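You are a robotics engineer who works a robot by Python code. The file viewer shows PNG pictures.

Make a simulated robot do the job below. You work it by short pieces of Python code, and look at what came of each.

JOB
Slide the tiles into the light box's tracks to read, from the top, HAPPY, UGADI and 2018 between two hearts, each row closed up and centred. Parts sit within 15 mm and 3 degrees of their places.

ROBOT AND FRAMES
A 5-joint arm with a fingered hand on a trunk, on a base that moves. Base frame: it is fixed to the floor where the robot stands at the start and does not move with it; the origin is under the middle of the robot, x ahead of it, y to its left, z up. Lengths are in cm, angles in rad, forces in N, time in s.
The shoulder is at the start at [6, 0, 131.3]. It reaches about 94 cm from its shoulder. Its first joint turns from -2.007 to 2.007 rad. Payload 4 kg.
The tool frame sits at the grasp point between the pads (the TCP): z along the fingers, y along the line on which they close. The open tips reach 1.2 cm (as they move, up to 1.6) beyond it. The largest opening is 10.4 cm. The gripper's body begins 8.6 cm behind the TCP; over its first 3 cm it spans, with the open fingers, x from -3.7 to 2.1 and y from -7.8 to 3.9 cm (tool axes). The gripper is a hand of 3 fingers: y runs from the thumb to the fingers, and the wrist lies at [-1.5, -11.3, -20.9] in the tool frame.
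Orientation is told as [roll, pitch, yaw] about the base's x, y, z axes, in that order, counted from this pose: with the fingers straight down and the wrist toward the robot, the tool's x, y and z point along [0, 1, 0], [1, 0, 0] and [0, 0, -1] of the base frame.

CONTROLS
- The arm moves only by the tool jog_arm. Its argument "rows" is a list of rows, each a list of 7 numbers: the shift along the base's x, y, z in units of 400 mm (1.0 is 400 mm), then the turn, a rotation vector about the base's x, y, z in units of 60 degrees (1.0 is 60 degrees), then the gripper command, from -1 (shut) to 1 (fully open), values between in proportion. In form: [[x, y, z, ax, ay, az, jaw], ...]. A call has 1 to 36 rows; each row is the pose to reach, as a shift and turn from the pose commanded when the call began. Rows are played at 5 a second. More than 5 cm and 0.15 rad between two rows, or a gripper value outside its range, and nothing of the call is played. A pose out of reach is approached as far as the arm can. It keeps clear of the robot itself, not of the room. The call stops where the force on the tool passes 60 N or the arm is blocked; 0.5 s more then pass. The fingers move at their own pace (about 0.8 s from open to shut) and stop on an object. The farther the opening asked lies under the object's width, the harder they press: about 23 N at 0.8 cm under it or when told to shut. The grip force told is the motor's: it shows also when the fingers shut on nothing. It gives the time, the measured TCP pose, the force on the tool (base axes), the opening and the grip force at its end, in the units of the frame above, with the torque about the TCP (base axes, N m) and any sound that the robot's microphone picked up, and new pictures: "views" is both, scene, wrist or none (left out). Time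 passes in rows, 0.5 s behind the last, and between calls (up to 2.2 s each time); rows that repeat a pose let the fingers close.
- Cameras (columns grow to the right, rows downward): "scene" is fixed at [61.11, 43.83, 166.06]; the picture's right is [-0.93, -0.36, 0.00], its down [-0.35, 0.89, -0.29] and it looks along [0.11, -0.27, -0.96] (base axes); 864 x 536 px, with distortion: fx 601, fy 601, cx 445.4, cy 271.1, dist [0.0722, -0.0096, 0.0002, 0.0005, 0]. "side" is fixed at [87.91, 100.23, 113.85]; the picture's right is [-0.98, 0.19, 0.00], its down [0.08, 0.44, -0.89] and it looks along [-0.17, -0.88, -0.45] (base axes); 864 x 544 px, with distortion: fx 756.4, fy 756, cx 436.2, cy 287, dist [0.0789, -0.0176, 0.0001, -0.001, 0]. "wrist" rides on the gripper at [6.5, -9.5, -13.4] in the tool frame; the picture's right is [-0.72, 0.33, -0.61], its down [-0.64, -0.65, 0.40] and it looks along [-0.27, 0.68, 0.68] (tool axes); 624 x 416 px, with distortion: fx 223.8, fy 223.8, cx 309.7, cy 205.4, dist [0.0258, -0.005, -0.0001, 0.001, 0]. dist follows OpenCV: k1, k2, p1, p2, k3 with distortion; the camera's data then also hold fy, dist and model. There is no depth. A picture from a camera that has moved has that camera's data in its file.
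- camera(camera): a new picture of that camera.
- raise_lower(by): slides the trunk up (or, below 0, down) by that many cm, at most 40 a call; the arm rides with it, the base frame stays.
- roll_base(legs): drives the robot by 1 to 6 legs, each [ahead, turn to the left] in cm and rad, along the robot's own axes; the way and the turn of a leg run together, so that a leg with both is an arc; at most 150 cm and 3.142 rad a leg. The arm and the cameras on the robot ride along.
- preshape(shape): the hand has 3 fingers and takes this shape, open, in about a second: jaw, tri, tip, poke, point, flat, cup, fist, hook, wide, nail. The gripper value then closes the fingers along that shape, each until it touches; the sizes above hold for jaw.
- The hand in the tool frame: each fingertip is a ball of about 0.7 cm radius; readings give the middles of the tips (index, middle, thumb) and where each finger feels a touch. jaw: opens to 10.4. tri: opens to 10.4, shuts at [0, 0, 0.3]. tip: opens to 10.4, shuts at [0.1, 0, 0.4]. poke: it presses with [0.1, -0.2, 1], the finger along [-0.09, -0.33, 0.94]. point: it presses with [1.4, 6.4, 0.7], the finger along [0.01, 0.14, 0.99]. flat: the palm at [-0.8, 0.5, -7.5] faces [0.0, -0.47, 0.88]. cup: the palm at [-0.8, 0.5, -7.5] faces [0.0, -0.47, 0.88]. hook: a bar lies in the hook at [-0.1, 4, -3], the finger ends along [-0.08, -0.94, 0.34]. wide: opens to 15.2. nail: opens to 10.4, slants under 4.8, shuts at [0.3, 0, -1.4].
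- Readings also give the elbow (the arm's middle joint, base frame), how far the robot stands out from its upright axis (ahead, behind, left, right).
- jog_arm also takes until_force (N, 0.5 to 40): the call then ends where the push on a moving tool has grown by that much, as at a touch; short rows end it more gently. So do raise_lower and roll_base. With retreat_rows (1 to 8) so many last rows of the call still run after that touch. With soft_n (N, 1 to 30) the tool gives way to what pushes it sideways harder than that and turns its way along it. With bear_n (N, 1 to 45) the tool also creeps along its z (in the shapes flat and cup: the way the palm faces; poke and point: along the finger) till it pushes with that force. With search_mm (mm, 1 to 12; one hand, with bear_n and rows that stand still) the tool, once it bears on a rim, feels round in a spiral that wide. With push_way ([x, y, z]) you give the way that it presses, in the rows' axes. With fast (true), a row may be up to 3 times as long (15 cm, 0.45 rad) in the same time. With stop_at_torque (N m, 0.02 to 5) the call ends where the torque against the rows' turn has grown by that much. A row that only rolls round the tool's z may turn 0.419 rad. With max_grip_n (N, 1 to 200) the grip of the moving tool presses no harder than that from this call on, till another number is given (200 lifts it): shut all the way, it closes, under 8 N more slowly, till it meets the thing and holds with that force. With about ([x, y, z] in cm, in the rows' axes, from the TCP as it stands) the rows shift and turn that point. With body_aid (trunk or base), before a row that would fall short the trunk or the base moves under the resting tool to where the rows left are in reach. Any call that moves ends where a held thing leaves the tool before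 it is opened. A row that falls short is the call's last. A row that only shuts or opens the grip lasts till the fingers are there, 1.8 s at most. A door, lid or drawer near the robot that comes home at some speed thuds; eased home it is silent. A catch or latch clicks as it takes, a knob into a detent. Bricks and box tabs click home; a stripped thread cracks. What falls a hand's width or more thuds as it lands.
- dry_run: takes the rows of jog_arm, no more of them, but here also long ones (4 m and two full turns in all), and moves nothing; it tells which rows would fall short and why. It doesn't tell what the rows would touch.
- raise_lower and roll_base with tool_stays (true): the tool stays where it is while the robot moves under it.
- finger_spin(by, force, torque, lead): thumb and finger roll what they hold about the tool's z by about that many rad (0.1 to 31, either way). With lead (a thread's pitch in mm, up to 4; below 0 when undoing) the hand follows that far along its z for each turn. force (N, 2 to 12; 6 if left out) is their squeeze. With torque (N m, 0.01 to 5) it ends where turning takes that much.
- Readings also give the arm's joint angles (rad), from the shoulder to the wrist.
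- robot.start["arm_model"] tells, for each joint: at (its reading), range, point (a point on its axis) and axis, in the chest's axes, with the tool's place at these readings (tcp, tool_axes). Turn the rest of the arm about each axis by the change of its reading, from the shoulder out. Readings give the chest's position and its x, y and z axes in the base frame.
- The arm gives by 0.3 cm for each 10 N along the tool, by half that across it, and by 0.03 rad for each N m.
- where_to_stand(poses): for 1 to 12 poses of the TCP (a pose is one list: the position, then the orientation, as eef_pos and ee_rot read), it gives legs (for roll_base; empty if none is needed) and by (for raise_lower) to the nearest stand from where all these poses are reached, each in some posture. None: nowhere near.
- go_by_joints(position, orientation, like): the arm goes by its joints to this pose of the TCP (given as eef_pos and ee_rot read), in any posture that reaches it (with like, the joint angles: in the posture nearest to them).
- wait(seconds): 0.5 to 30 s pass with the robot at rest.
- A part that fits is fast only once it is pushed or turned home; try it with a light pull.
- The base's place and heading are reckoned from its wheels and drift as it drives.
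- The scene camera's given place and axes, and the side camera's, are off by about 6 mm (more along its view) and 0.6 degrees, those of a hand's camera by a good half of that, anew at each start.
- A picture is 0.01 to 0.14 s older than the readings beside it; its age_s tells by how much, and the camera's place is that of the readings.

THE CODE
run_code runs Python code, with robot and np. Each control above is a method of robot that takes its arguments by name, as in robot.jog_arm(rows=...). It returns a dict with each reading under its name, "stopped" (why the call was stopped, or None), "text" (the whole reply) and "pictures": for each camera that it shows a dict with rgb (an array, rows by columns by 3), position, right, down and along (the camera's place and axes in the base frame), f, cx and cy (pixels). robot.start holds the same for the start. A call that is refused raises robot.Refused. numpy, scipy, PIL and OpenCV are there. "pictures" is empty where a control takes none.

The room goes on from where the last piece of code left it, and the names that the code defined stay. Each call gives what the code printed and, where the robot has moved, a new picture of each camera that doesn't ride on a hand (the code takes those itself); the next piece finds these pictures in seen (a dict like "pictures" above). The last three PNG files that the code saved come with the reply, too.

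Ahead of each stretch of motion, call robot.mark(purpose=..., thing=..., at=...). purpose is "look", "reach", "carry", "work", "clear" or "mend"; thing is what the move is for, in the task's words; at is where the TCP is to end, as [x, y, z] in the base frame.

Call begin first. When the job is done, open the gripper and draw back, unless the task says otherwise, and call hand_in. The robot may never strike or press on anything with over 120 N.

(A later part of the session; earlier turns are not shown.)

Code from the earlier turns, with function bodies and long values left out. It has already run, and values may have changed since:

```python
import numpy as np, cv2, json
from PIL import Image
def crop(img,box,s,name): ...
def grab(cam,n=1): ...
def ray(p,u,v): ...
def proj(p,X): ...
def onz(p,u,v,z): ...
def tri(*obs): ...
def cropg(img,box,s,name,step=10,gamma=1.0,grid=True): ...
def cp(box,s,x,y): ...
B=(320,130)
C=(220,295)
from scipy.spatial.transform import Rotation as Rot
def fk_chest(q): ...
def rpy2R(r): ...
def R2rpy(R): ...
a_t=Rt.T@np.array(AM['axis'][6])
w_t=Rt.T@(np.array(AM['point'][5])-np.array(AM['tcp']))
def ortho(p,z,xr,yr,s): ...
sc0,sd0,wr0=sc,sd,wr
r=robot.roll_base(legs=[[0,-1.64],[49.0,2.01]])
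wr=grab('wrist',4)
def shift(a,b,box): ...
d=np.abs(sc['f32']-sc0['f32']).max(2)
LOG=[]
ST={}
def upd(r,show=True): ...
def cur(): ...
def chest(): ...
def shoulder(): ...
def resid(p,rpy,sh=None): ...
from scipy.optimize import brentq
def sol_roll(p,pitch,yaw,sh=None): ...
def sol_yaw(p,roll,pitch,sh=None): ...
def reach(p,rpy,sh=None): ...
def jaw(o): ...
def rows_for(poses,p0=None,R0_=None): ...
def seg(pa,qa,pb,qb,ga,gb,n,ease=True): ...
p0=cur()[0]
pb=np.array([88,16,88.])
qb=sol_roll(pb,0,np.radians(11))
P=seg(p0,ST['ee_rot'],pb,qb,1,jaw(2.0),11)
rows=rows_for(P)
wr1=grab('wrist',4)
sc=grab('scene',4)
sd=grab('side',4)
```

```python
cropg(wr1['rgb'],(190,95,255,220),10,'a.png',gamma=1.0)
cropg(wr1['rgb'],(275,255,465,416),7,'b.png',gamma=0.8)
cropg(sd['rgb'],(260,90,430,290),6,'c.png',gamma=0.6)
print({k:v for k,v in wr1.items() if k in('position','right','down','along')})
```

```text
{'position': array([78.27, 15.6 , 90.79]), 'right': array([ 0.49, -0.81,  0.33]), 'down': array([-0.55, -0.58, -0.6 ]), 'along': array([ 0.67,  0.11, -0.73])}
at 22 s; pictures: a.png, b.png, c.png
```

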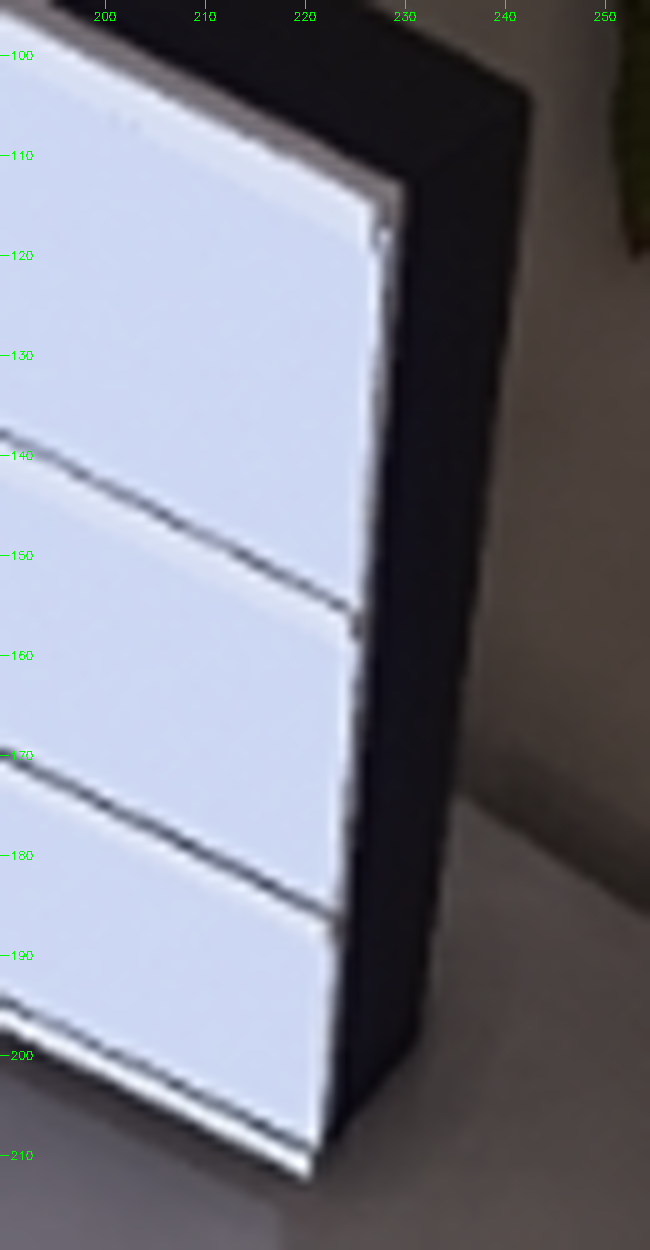

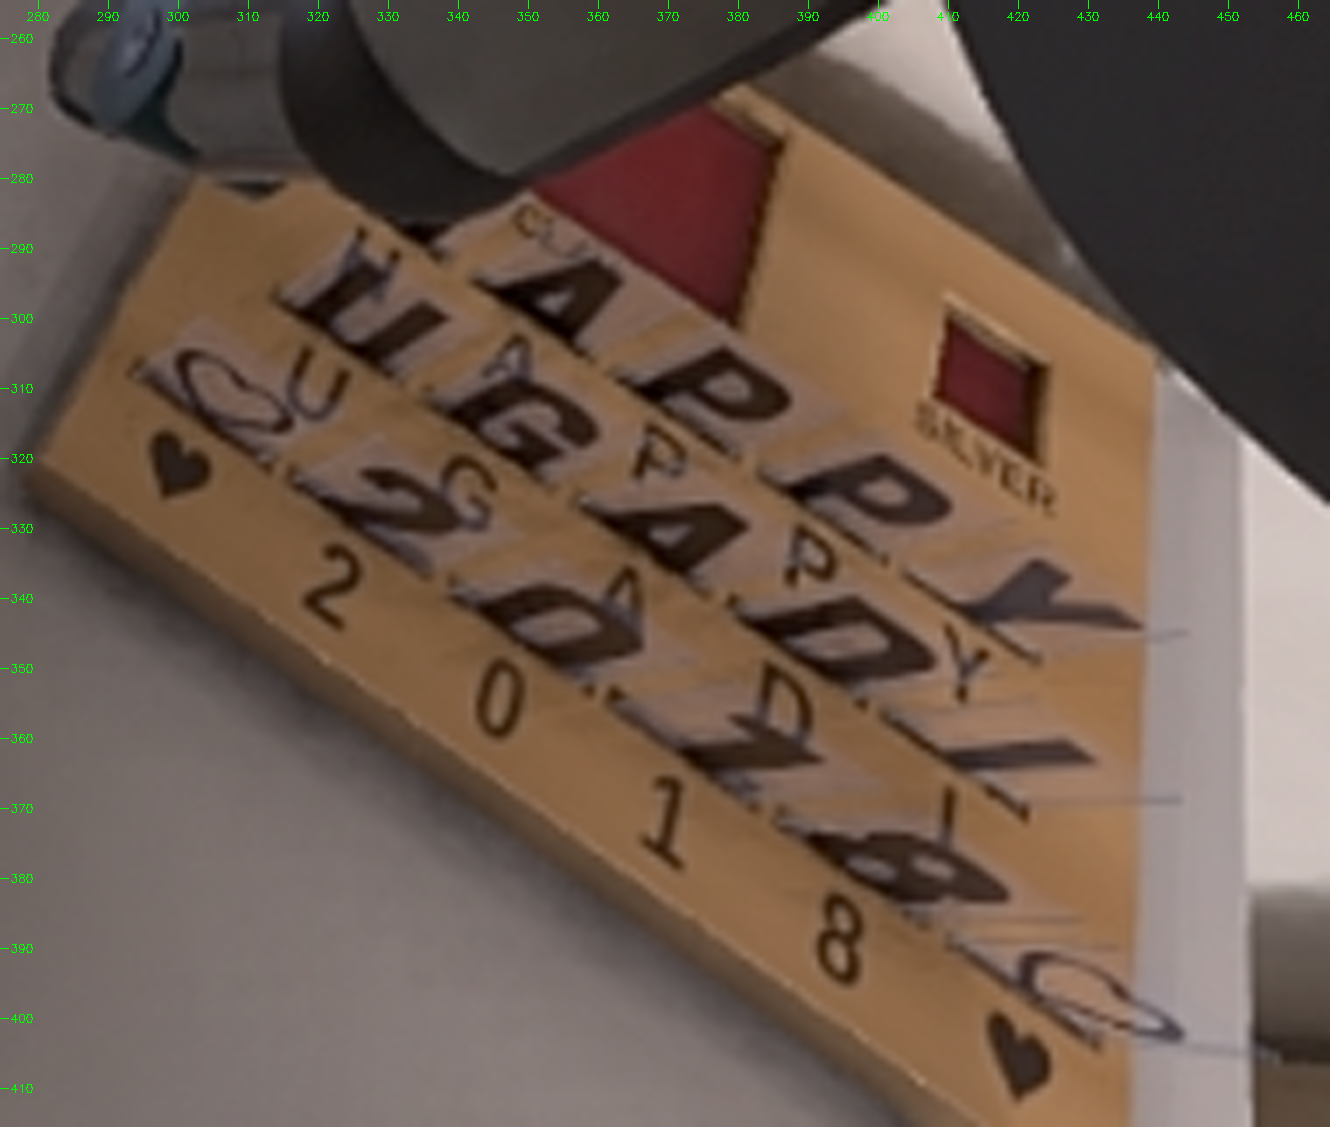

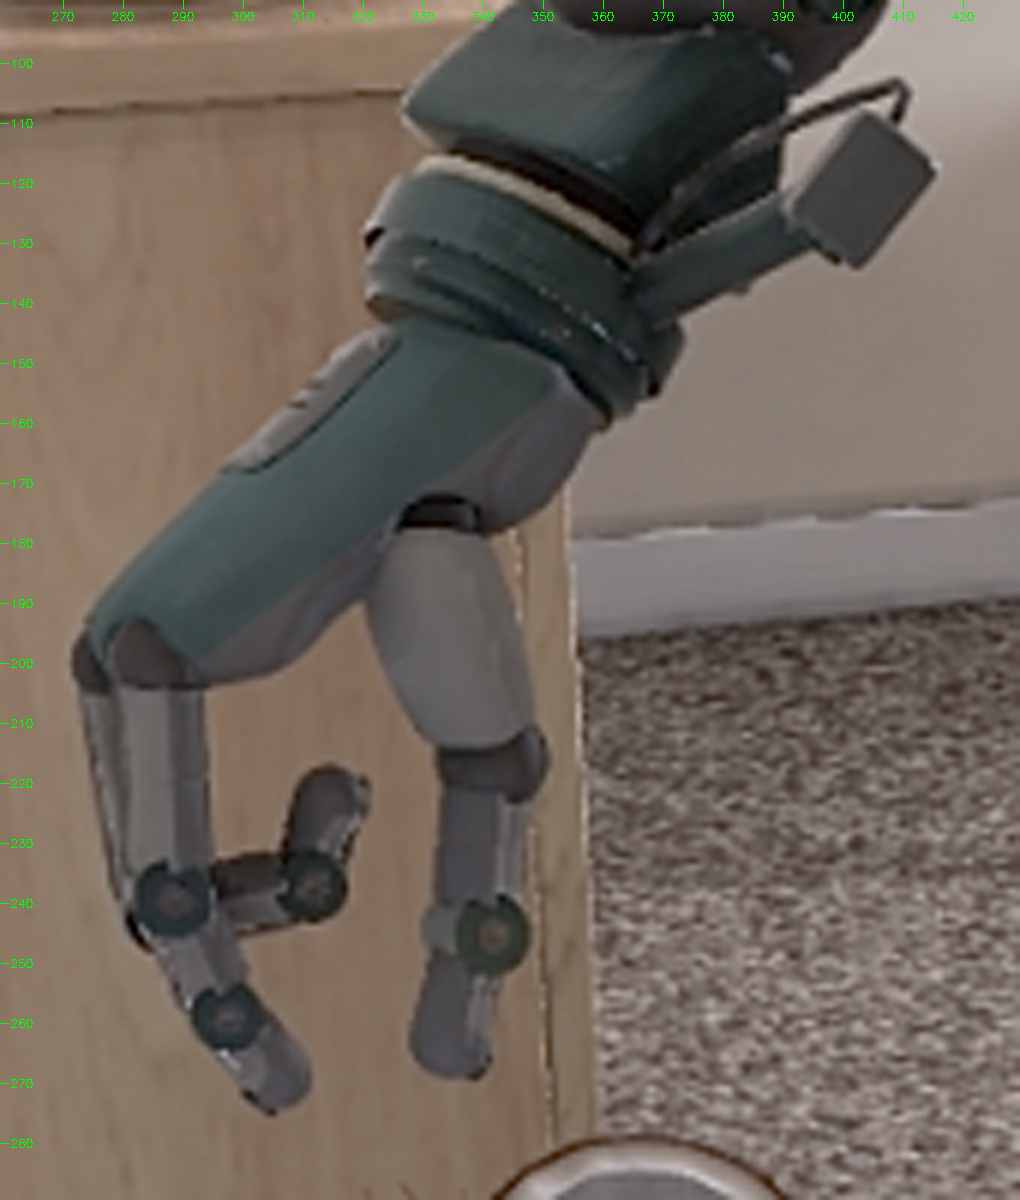

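```python
print('bottom corner R',onz(wr1,220.5,212.5,51.7),'L',onz(wr1,79,143,51.7),'back',onz(wr1,231.2,198.8,51.7))
print('top R',onz(wr1,227.2,114.6,73.3),'L',onz(wr1,6,2.5,73.3),'back',onz(wr1,242.6,104.2,73.3))
for k,(x,y) in dict(hL=(178,464),two=(335,587),zero=(500,700),one=(665,823),eight=(840,940),hR=(1020,1055),I=(948,815),Y=(962,665)).items():
    print(k,onz(wr1,*cp((275,255),7,x,y),54.35))
print('tri',tri((wr1,220.5,212.5),(wr,205.5,90.3)), tri((wr1,*cp((275,255),7,178,464)),(wr,233,161)))
for nm,pp in dict(scene=sc,side=sd).items():
    p,R=cur(); print(nm,proj(pp,[p+R@np.array(f) for f in ST['fingertips']]))
print('side meas',cp((260,90),6,275,1078),cp((260,90),6,332,800),cp((260,90),6,452,1042))
cropg(sc['rgb'],(320,195,400,265),12,'a.png',gamma=0.7)
```

```text
bottom corner R [98.72 33.95 51.7 ] L [92.58 62.77 51.7 ] back [102.7   34.96  51.7 ]
top R [98.8  33.93 73.3 ] L [92.38 61.76 73.3 ] back [102.48  34.67  73.3 ]
hL [90.99 10.39 54.35]
two [91.04  6.18 54.35]
zero [91.36  2.03 54.35]
one [91.52 -2.1  54.35]
eight [91.9  -6.29 54.35]
hR [ 92.37 -10.5   54.35]
I [95.54 -8.13 54.35]
Y [98.73 -7.85 54.35]
tri (array([98.73, 33.44, 52.22]), [0.39, 0.39]) (array([91.39, 10.23, 53.14]), [0.03, 0.03])
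scene [[343.24 224.25]
 [355.07 200.13]
 [363.91 227.09]]
side [[291.88 265.1 ]
 [300.64 219.97]
 [319.65 259.69]]
side meas (305.3333333333333, 269.16666666666663) (314.8333333333333, 222.83333333333334) (334.8333333333333, 263.16666666666663)
at 22 s; pictures: a.png
```

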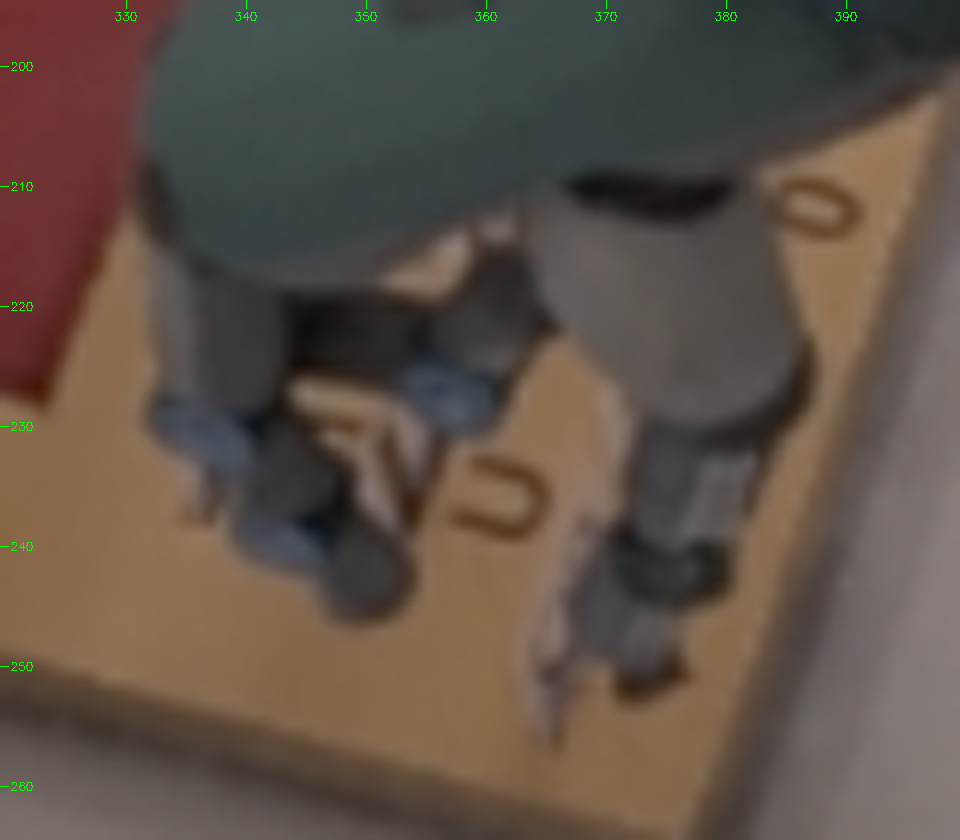

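```python
BY=np.radians(12.7); BO=np.array([98.9,33.8,0])
def bn(): return np.array([np.cos(BY),np.sin(BY),0])
def bt(): return np.array([-np.sin(BY),np.cos(BY),0])
def B2W(t,n,z): return BO+t*bt()+n*bn()+np.array([0,0,z])
def W2B(p): p=np.array(p,float); d=p-BO; return np.stack([d@bt(),d@bn(),p[...,2]],-1)
for t,n,z in [(-0.7,0,71.5),(-0.7,0,64.5),(-0.7,0,57.5),(-4,0,57.5),(-7,1,57.5),(-8,0,58)]:
    p=B2W(t,n,z); q=sol_roll(p,0,BY); print((t,n,z),p,np.degrees(q),reach(p,q), robot.dry_run(rows=rows_for([(p,q,-0.7)]))['text'].split('\n')[0])
```

```text
(-0.7, 0, 71.5) [99.05 33.12 71.5 ] [23.63  0.   12.7 ] 67.92640483903065 every row is in reach
(-0.7, 0, 64.5) [99.05 33.12 64.5 ] [23.63  0.   12.7 ] 67.49829564177877 every row is in reach
(-0.7, 0, 57.5) [99.05 33.12 57.5 ] [23.63  0.   12.7 ] 67.79412478035285 every row is in reach
(-4, 0, 57.5) [99.78 29.9  57.5 ] [21.57  0.   12.7 ] 66.57531496346233 every row is in reach
(-7, 1, 57.5) [101.41  27.19  57.5 ] [19.45  0.   12.7 ] 66.48674299864524 every row is in reach
(-8, 0, 58) [100.66  26.    58.  ] [19.11  0.   12.7 ] 65.17445625548564 every row is in reach
at 22 s; pictures: scene, side
```

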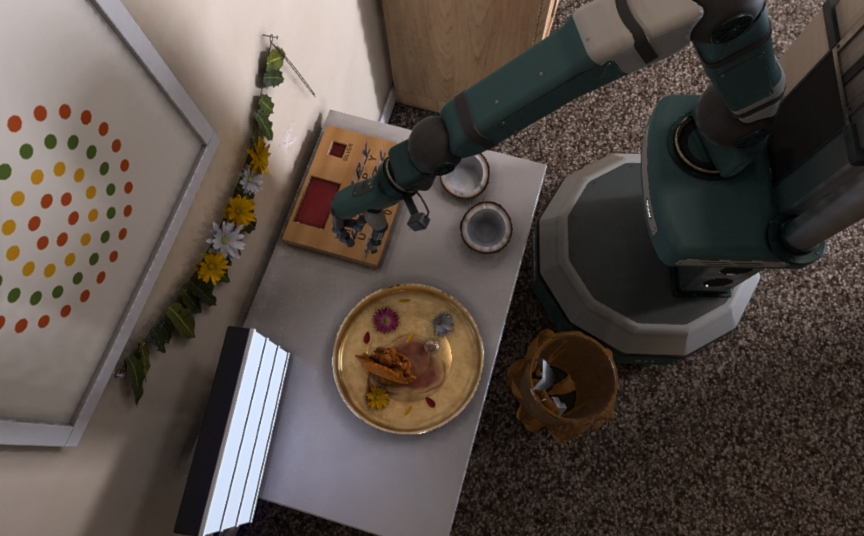

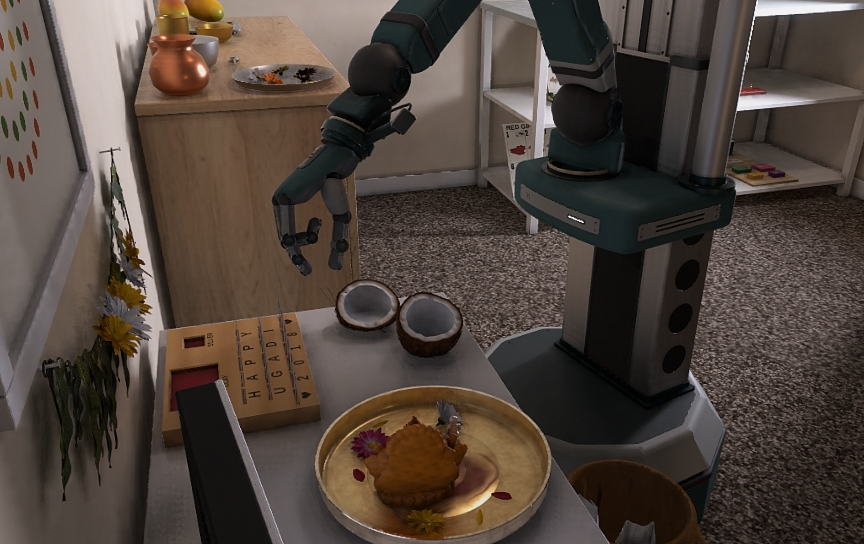

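```python
def move(poses,show=True,**kw):
    rows=rows_for(poses)
    r=upd(robot.jog_arm(rows=rows,**kw),show)
    p,q,g=poses[-1]
    if show: print('   err',np.round(np.array(r['eef_pos'])-p,2),np.round(np.degrees(np.array(r['ee_rot'])-q),2),'tips',r['fingertips'],'box',W2B(r['eef_pos']))
    return r
pb=B2W(-6.5,0.5,58.0); qb=sol_roll(pb,0,np.radians(9))
robot.mark(purpose='look',thing="the mouths of the light box's tracks",at=pb.tolist())
move(seg(cur()[0],ST['ee_rot'],pb,qb,jaw(2.0),jaw(1.3),9))
wr2=grab('wrist',8); sc2=grab('scene',4); sd2=grab('side',4); st2=dict(ST)
cropg(wr2['rgb'],(0,0,624,416),2,'a.png',step=40,gamma=0.8)
```

```text
t 24.1 p [100.74, 27.33, 58.06] rpy [0.412, 0.003, 0.153] F [0.0, 0.3, -0.4] open 1.29 grip 0.1 chestz 82.43 ["joints allow a turn about the tool's z of: [0.0, 0.0]"]
   err [-0.08 -0.24  0.06] [ 0.12  0.17 -0.23] tips [[0.02, 1.39, 0.42], [-0.87, -0.43, -4.7], [0.03, -1.52, 0.22]] box [-6.72  0.37 58.06]
at 24 s; pictures: scene, side, a.png
```

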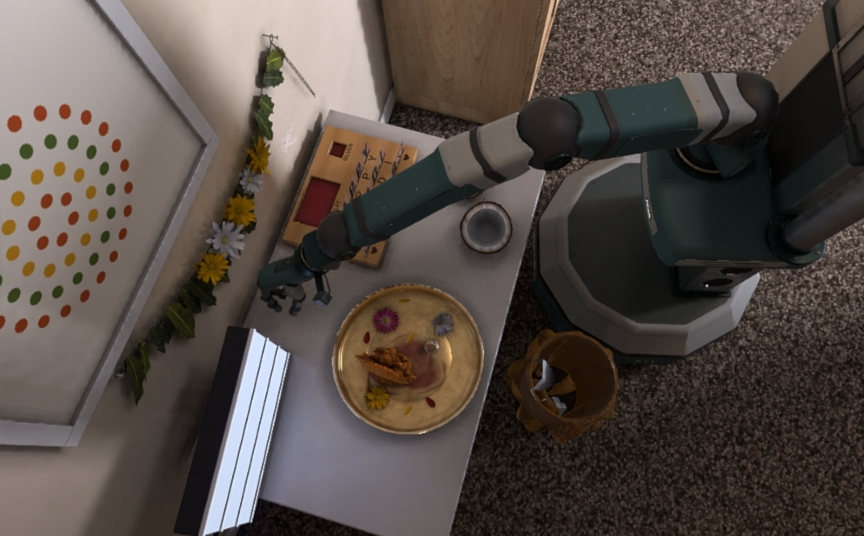

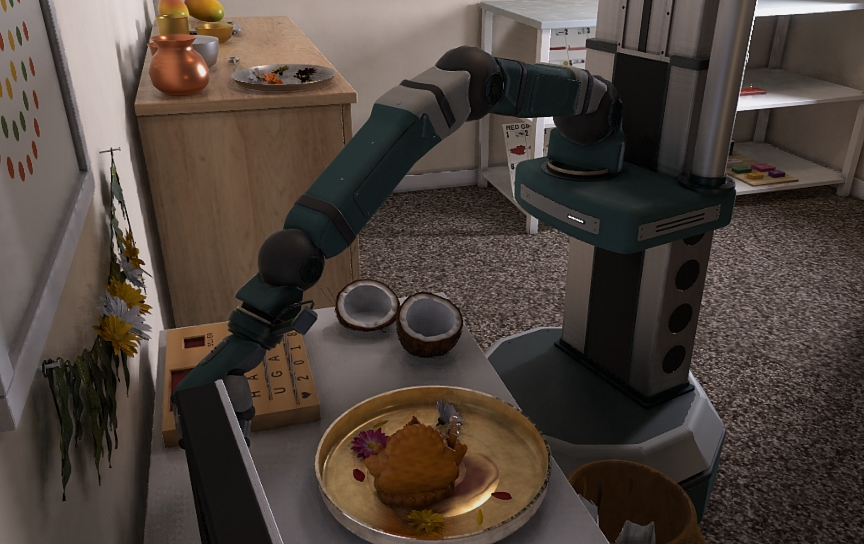

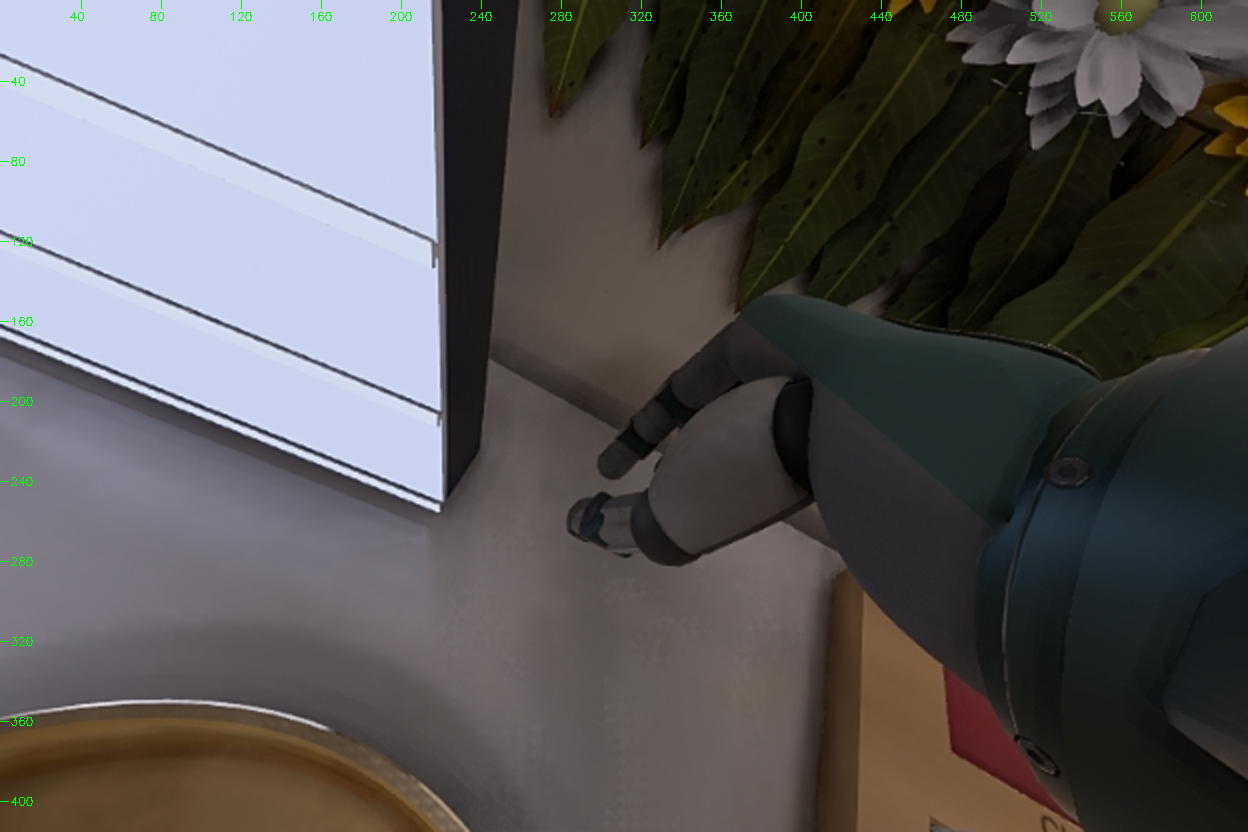

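```python
a=cropg(wr2['rgb'],(200,105,235,145),22,None,step=5)
b=cropg(wr2['rgb'],(203,190,238,230),22,None,step=5)
Image.fromarray(np.hstack([a,b])).save('a.png')
cropg(wr2['rgb'],(203,232,238,265),22,'b.png',step=5)
g=wr2['f32'].mean(2)
np.set_printoptions(linewidth=200)
print(np.arange(211,226)); 
for y in range(114,138): print(y,g[y,211:226].astype(int))
for x in (10,100,190): print(x,[(y,int(g[y,x])) for y in range(int(27+0.427*x)-4,int(27+0.427*x)+26)])
```

```text
[211 212 213 214 215 216 217 218 219 220 221 222 223 224 225]
114 [209 209 209 209 209 211 215 148  88  91  93  38  11  14  14]
115 [212 211 209 209 210 210 215 150  88  90  92  39  12  14  14]
116 [217 215 213 211 210 210 215 150  88  90  92  39  11  14  15]
117 [121 165 208 217 214 211 215 149  86  90  92  41  11  14  14]
118 [ 90  76  89 157 200 214 218 150  87  91  93  41  11  14  14]
119 [146 131  94  84 109 162 206 162  88  90  92  41  11  14  14]
120 [221 212 180 134  97  92 159 178  93  91  93  42  11  14  14]
121 [215 218 220 217 159  85 110 132  87  91  93  43  11  14  14]
122 [215 215 216 221 170  84  83  81  85  98  95  43  11  14  14]
123 [215 215 216 220 189  88  90  92  94  92  93  44  11  14  14]
124 [215 214 215 219 190  89  95  99  93  91  94  45  11  14  14]
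125 [215 214 215 219 189  88  94  96  92  91  95  46  11  15  14]
126 [215 215 215 218 192  89  95  96  92  91  95  47  11  15  14]
127 [215 215 215 219 210  92  94  94  90  92  94  47  11  15  15]
128 [215 215 215 218 210  90  92 108  87  96  95  47  12  15  15]
129 [215 214 215 218 209  88 112 165  96  97  94  48  12  15  15]
130 [215 215 215 218 209  87 130 197  99  96  94  48  12  15  15]
131 [215 215 215 218 210  84 122 200 103  94  93  49  12  15  15]
132 [212 212 215 219 210  82 122 204 104  94  94  49  12  15  15]
133 [209 208 210 216 218  88 125 204 104  94  93  50  12  15  15]
134 [209 209 209 210 214 194 213 212 104  93  93  51  13  15  14]
135 [209 210 210 209 211 211 214 209 104  95  93  52  13  15  15]
136 [210 210 210 210 209 210 211 208 106  94  93  51  13  15  14]
137 [210 209 210 210 210 210 211 208 107  95  93  52  13  15  15]
10 [(27, 213), (28, 213), (29, 218), (30, 188), (31, 85), (32, 82), (33, 181), (34, 224), (35, 219), (36, 218), (37, 218), (38, 218), (39, 218), (40, 218), (41, 218), (42, 218), (43, 218), (44, 217), (45, 218), (46, 215), (47, 212), (48, 212), (49, 212), (50, 212), (51, 212), (52, 212), (53, 212), (54, 212), (55, 212), (56, 212)]
100 [(65, 211), (66, 211), (67, 212), (68, 217), (69, 127), (70, 87), (71, 129), (72, 220), (73, 219), (74, 216), (75, 216), (76, 216), (77, 216), (78, 216), (79, 216), (80, 216), (81, 216), (82, 215), (83, 216), (84, 217), (85, 209), (86, 210), (87, 210), (88, 211), (89, 211), (90, 211), (91, 210), (92, 210), (93, 210), (94, 210)]
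190 [(104, 209), (105, 210), (106, 213), (107, 219), (108, 115), (109, 72), (110, 155), (111, 221), (112, 216), (113, 215), (114, 215), (115, 215), (116, 215), (117, 215), (118, 215), (119, 215), (120, 215), (121, 215), (122, 215), (123, 212), (124, 209), (125, 209), (126, 209), (127, 210), (128, 210), (129, 209), (130, 210), (131, 210), (132, 209), (133, 210)]
at 24 s; pictures: a.png, b.png
```

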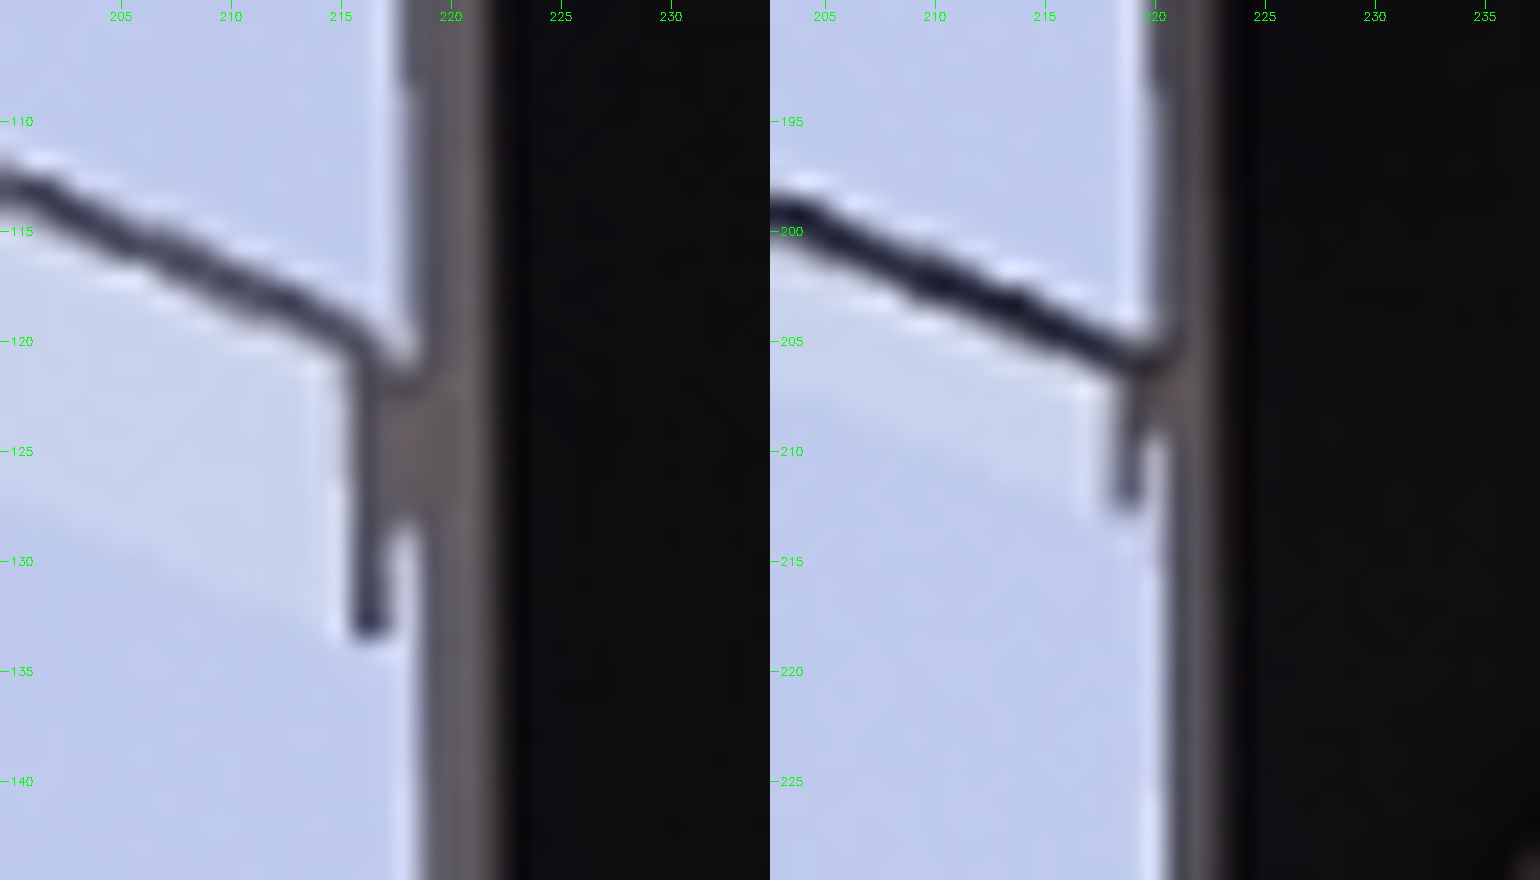

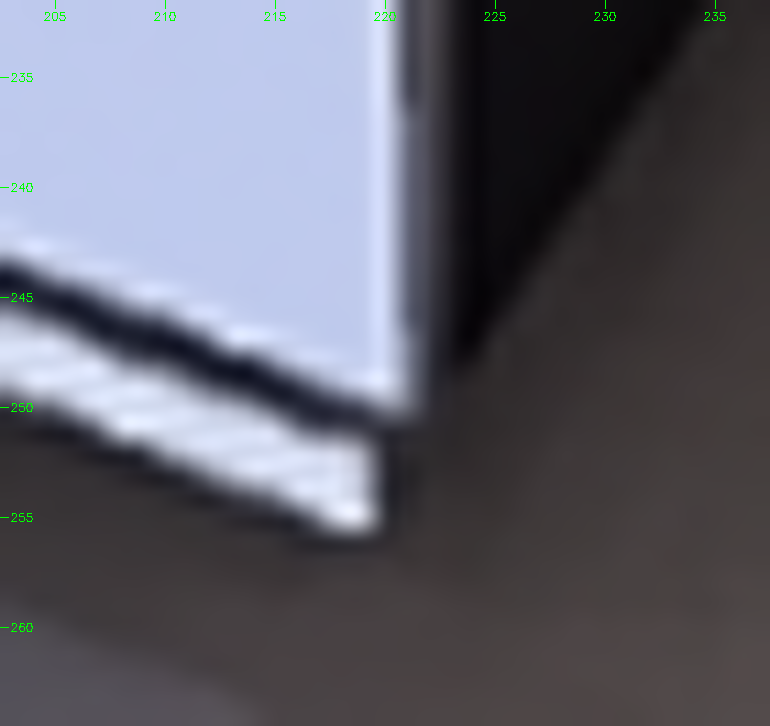

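```python
from scipy.ndimage import map_coordinates
def lin(p):
    if 'lin' not in p: p['lin']=((p['f32']/255.)**2.2).mean(2)
    return p['lin']
def gray(p): return p['f32'].mean(2)
def prof(p,uv,nrm,half,step=0.1,img=None):
    s=np.arange(-half,half+1e-6,step); pts=uv[None,:]+s[:,None]*nrm[None,:]
    return s,map_coordinates(gray(p) if img is None else img,[pts[:,1],pts[:,0]],order=1,mode='nearest')
def find_line(p,a,b,kind,half=2.5,n=20):
    a=np.array(a,float);b=np.array(b,float);d=(b-a)/np.linalg.norm(b-a);nr=np.array([-d[1],d[0]]);out=[]
    G=cv2.GaussianBlur(gray(p),(0,0),0.6)
    for f in np.linspace(0,1,n):
        c=a+(b-a)*f
        v=np.mean([prof(p,c+k*d,nr,half,img=G)[1] for k in (-1.5,-0.5,0.5,1.5)],0); s=np.arange(-half,half+1e-6,0.1)
        if kind=='dark': w=np.maximum(0,(v.min()+np.percentile(v,85))/2-v)
        else:
            gr=np.gradient(v)*(1 if kind=='up' else -1); w=np.maximum(0,gr-0.4*gr.max())
        out.append(c+nr*(w@s)/w.sum())
    return np.array(out)
L2={'r2':find_line(wr2,(10,31.5),(210,117.3),'dark'),'r3':find_line(wr2,(10,119.5),(212,203),'dark'),'r4':find_line(wr2,(10,165.5),(214,248.5),'dark'),
    'bot':find_line(wr2,(10,171),(214,254),'down',1.8),'face':find_line(wr2,(216,10),(220.4,240),'up',2.2),'back':find_line(wr2,(258,10),(240.5,218),'down',2.5),'dif':find_line(wr2,(221,10),(222.8,235),'up',1.8)}
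for k,v in L2.items():
    R_=np.array([ray(wr2,*u)[1] for u in v]); nn=np.linalg.svd(R_)[2][2]; print(k,np.round((R_@nn)*224,2))
def plane(p,pts):
    R_=np.array([ray(p,*u)[1] for u in pts]); return np.linalg.svd(R_)[2][2]
N=np.array([plane(wr2,L2[k]) for k in ('r2','r3','r4','bot')]); d=np.linalg.svd(N)[2][2]; d*=np.sign(d[1]); print('rail dir',d,np.degrees(np.arctan2(-d[0],d[1])),np.degrees(np.arcsin(d[2])))
for k in ('face','back','dif'): print(k,np.degrees(np.arcsin(plane(wr2,L2[k])[2])))
print('cam',W2B(wr2['position']),W2B(wr1['position']))
for nm,a,b in [('botR',(220.5,212.5),(219.4,256)),('r2',(224.6,156.2),(216,120.3)),('r3',(222.6,186.3),(218.7,206)),('r4',(221.2,209.7),(219.8,251)),('back',(231.2,198.8),(240,223))]:
    X,e=tri((wr1,*a),(wr2,*b)); print(nm,W2B(X),e)
```

```text
r2 [-0.02  0.   -0.01 -0.01  0.    0.01  0.01  0.04 -0.01 -0.01  0.02  0.01  0.02 -0.01 -0.01 -0.02  0.   -0.02  0.02 -0.01]
r3 [-0.04 -0.02 -0.02  0.01  0.01 -0.    0.01  0.03  0.01  0.03 -0.02  0.03  0.02  0.01 -0.03 -0.02 -0.02  0.02 -0.01 -0.01]
r4 [ 0.02  0.01 -0.01 -0.03  0.04 -0.   -0.03  0.01  0.01 -0.01 -0.04  0.04  0.01 -0.03  0.02  0.    0.01 -0.01 -0.02  0.02]
bot [-0.04 -0.   -0.02 -0.03  0.03  0.03 -0.03  0.06  0.04 -0.01  0.02  0.04 -0.02 -0.04  0.02 -0.04 -0.05  0.02  0.01  0.01]
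face [ 0.14 -0.05  0.05  0.16 -0.07 -0.07  0.11 -0.06 -0.22  0.11  0.03 -0.13 -0.04  0.03 -0.07 -0.19 -0.11  0.19 -0.    0.21]
back [ 0.14  0.01 -0.04  0.01 -0.07 -0.06  0.05 -0.02 -0.09  0.04  0.07 -0.08 -0.09  0.07  0.1  -0.08 -0.07  0.11  0.09 -0.07]
dif [-0.08 -0.11 -0.17 -0.04 -0.06 -0.02  0.06  0.02  0.05  0.11  0.13  0.14  0.3   0.08  0.    0.07 -0.2   0.11 -0.54  0.09]
rail dir [-0.22  0.98  0.  ] 12.503398357476243 0.23604225093981046
face -0.2713821777479493
back -0.29389192769993805
dif -0.5467859559157214
cam [-5.41 -9.07 72.85] [-13.22 -24.13  90.79]
botR [ 0.72  0.75 50.22] [0.03, 0.03]
r2 [ 0.27  0.17 66.11] [0.01, 0.01]
r3 [ 0.75  0.95 58.19] [0.03, 0.03]
r4 [ 0.71  0.88 51.08] [0.05, 0.05]
back [ 1.49  6.61 48.09] [0.08, 0.08]
at 24 s; pictures: none, as the robot has not moved
```

```python
def rect(p,O,ex,ey,ur,vr,s,gamma=0.8,key='f32'):
    us=np.arange(ur[0],ur[1],1/s); vs=np.arange(vr[0],vr[1],1/s); U,V=np.meshgrid(us,vs)
    X=np.array(O)[None]+U.reshape(-1,1)*np.array(ex)[None]+V.reshape(-1,1)*np.array(ey)[None]
    uv=proj(p,X).astype(np.float32)
    im=cv2.remap(p[key].astype(np.float32),uv[:,0].reshape(U.shape),uv[:,1].reshape(U.shape),cv2.INTER_CUBIC)
    return (255*(np.clip(im,0,255)/255.)**gamma).astype(np.uint8)
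def ticks(im,ur,vr,s,step=1,lines=False):
    im=np.ascontiguousarray(im)
    for u in np.arange(np.ceil(ur[0]/step)*step,ur[1],step):
        c=int(round((u-ur[0])*s)); cv2.line(im,(c,0),(c,im.shape[0] if lines else 8),(0,200,0),1); cv2.putText(im,'%g'%round(u,2),(c-6,20),0,0.38,(0,220,0),1)
    for v in np.arange(np.ceil(vr[0]/step)*step,vr[1],step):
        c=int(round((v-vr[0])*s)); cv2.line(im,(0,c),(im.shape[1] if lines else 8,c),(0,200,0),1); cv2.putText(im,'%g'%round(v,2),(10,c+4),0,0.38,(0,220,0),1)
    return im
ya=np.radians(5.2); rn=np.array([np.cos(ya),np.sin(ya),0]); rt=np.array([-np.sin(ya),np.cos(ya),0])
Os=(onz(sc0,*cp(B,9,487,1080),54.35)+onz(sc0,*cp(B,9,775,245),54.35))/2; print(Os)
ur,vr=(-14,14),(-18.5,2.5)
Image.fromarray(ticks(rect(sc0,Os,-rt,-rn,ur,vr,45),ur,vr,45)).save('a.png')
Od=(onz(sd0,*cp(C,9,770,900),54.35)+onz(sd0,*cp(C,9,610,240),54.35))/2; print(Od)
Image.fromarray(ticks(rect(sd0,Od,-rt,-rn,ur,vr,45),ur,vr,45)).save('b.png')
ya2=np.radians(4.0); rn2=np.array([np.cos(ya2),np.sin(ya2),0]); rt2=np.array([-np.sin(ya2),np.cos(ya2),0])
Image.fromarray(ticks(rect(wr1,[91.6,-0.05,54.35],-rt2,-rn2,ur,vr,45),ur,vr,45)).save('c.png')
```

```text
[89.23  2.2  54.35]
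[90.3   1.76 54.35]
at 24 s; pictures: a.png, b.png, c.png
```

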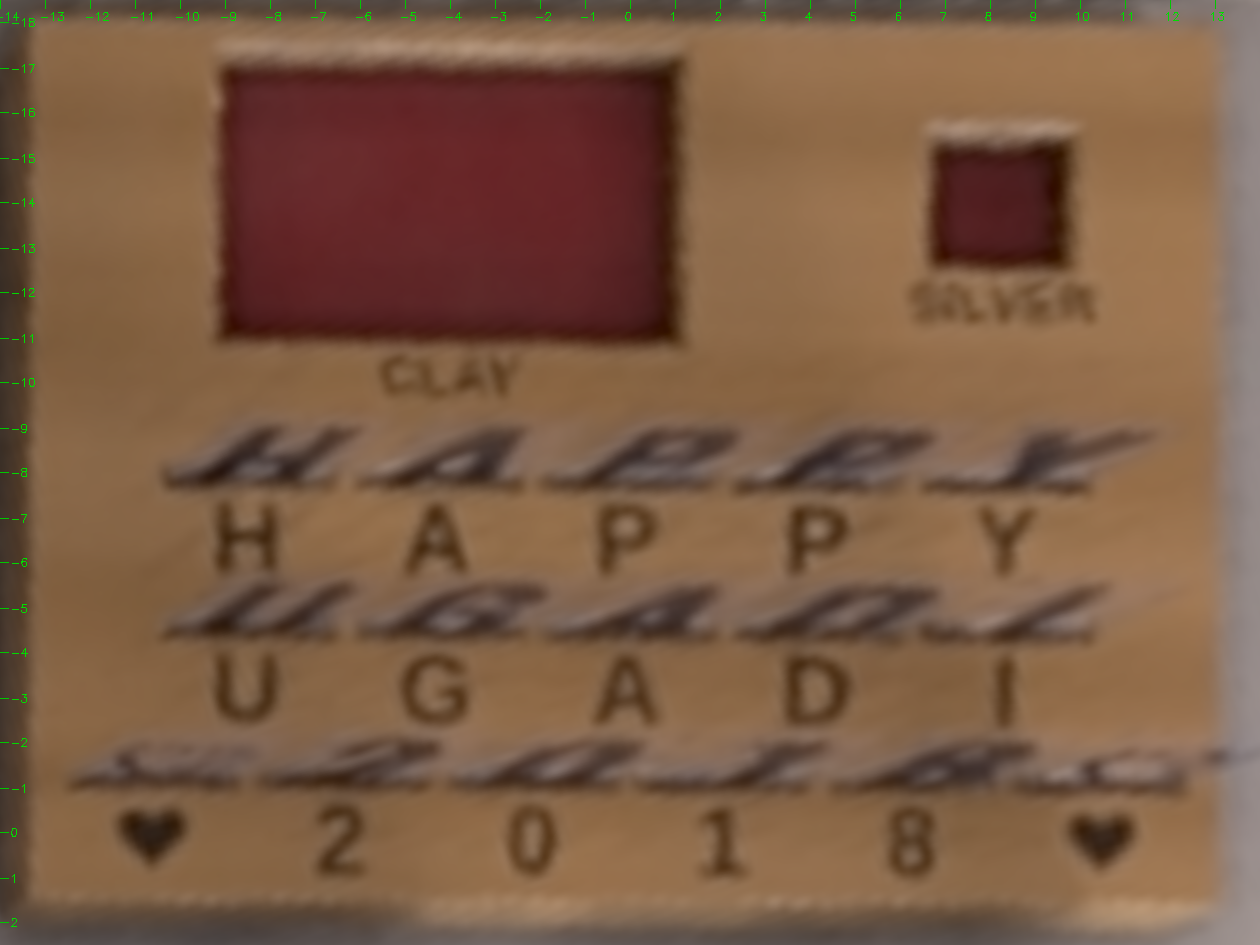

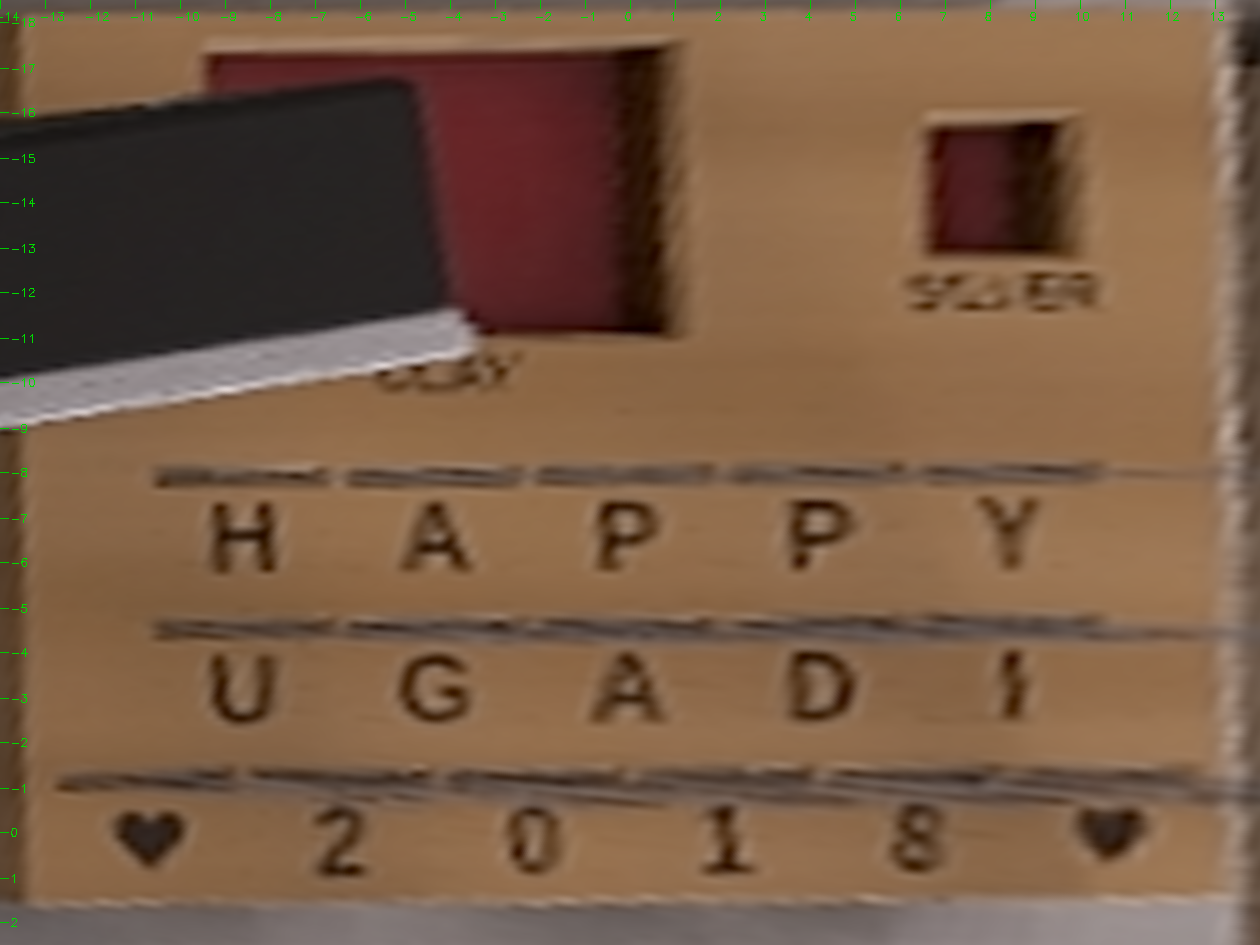

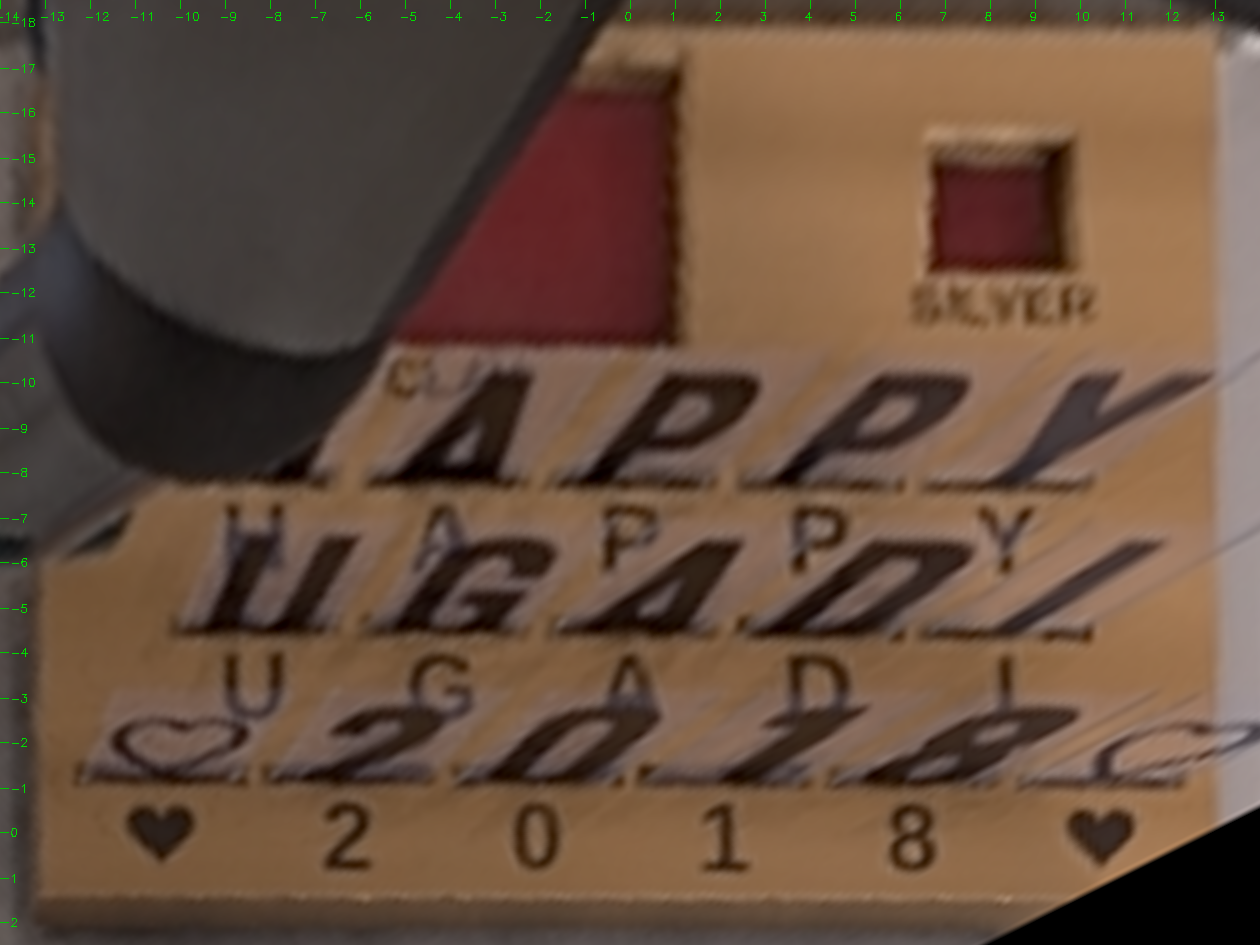

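```python
Ow=np.array([91.6,-0.05,54.35]); ez=np.array([0,0,1.])
ur,vr=(-14,14),(-7,1)
def enh(im,k=2.0):
    f=im.astype(np.float32); b=cv2.GaussianBlur(f,(0,0),25); return np.clip(128+(f-b)*k,0,255).astype(np.uint8)
ims=[ticks(enh(rect(wr1,Ow+rn2*v,-rt2,-ez,ur,vr,45),3),ur,vr,45) for v in (1.2,4.55,7.9)]
Image.fromarray(np.vstack(ims)).save('a.png')
ims=[ticks(enh(rect(sc0,Os+rn*v,-rt,-ez,ur,vr,45),3),ur,vr,45) for v in (1.2,4.55,7.9)]
Image.fromarray(np.vstack(ims)).save('b.png')
```

```text
at 24 s; pictures: a.png, b.png
```

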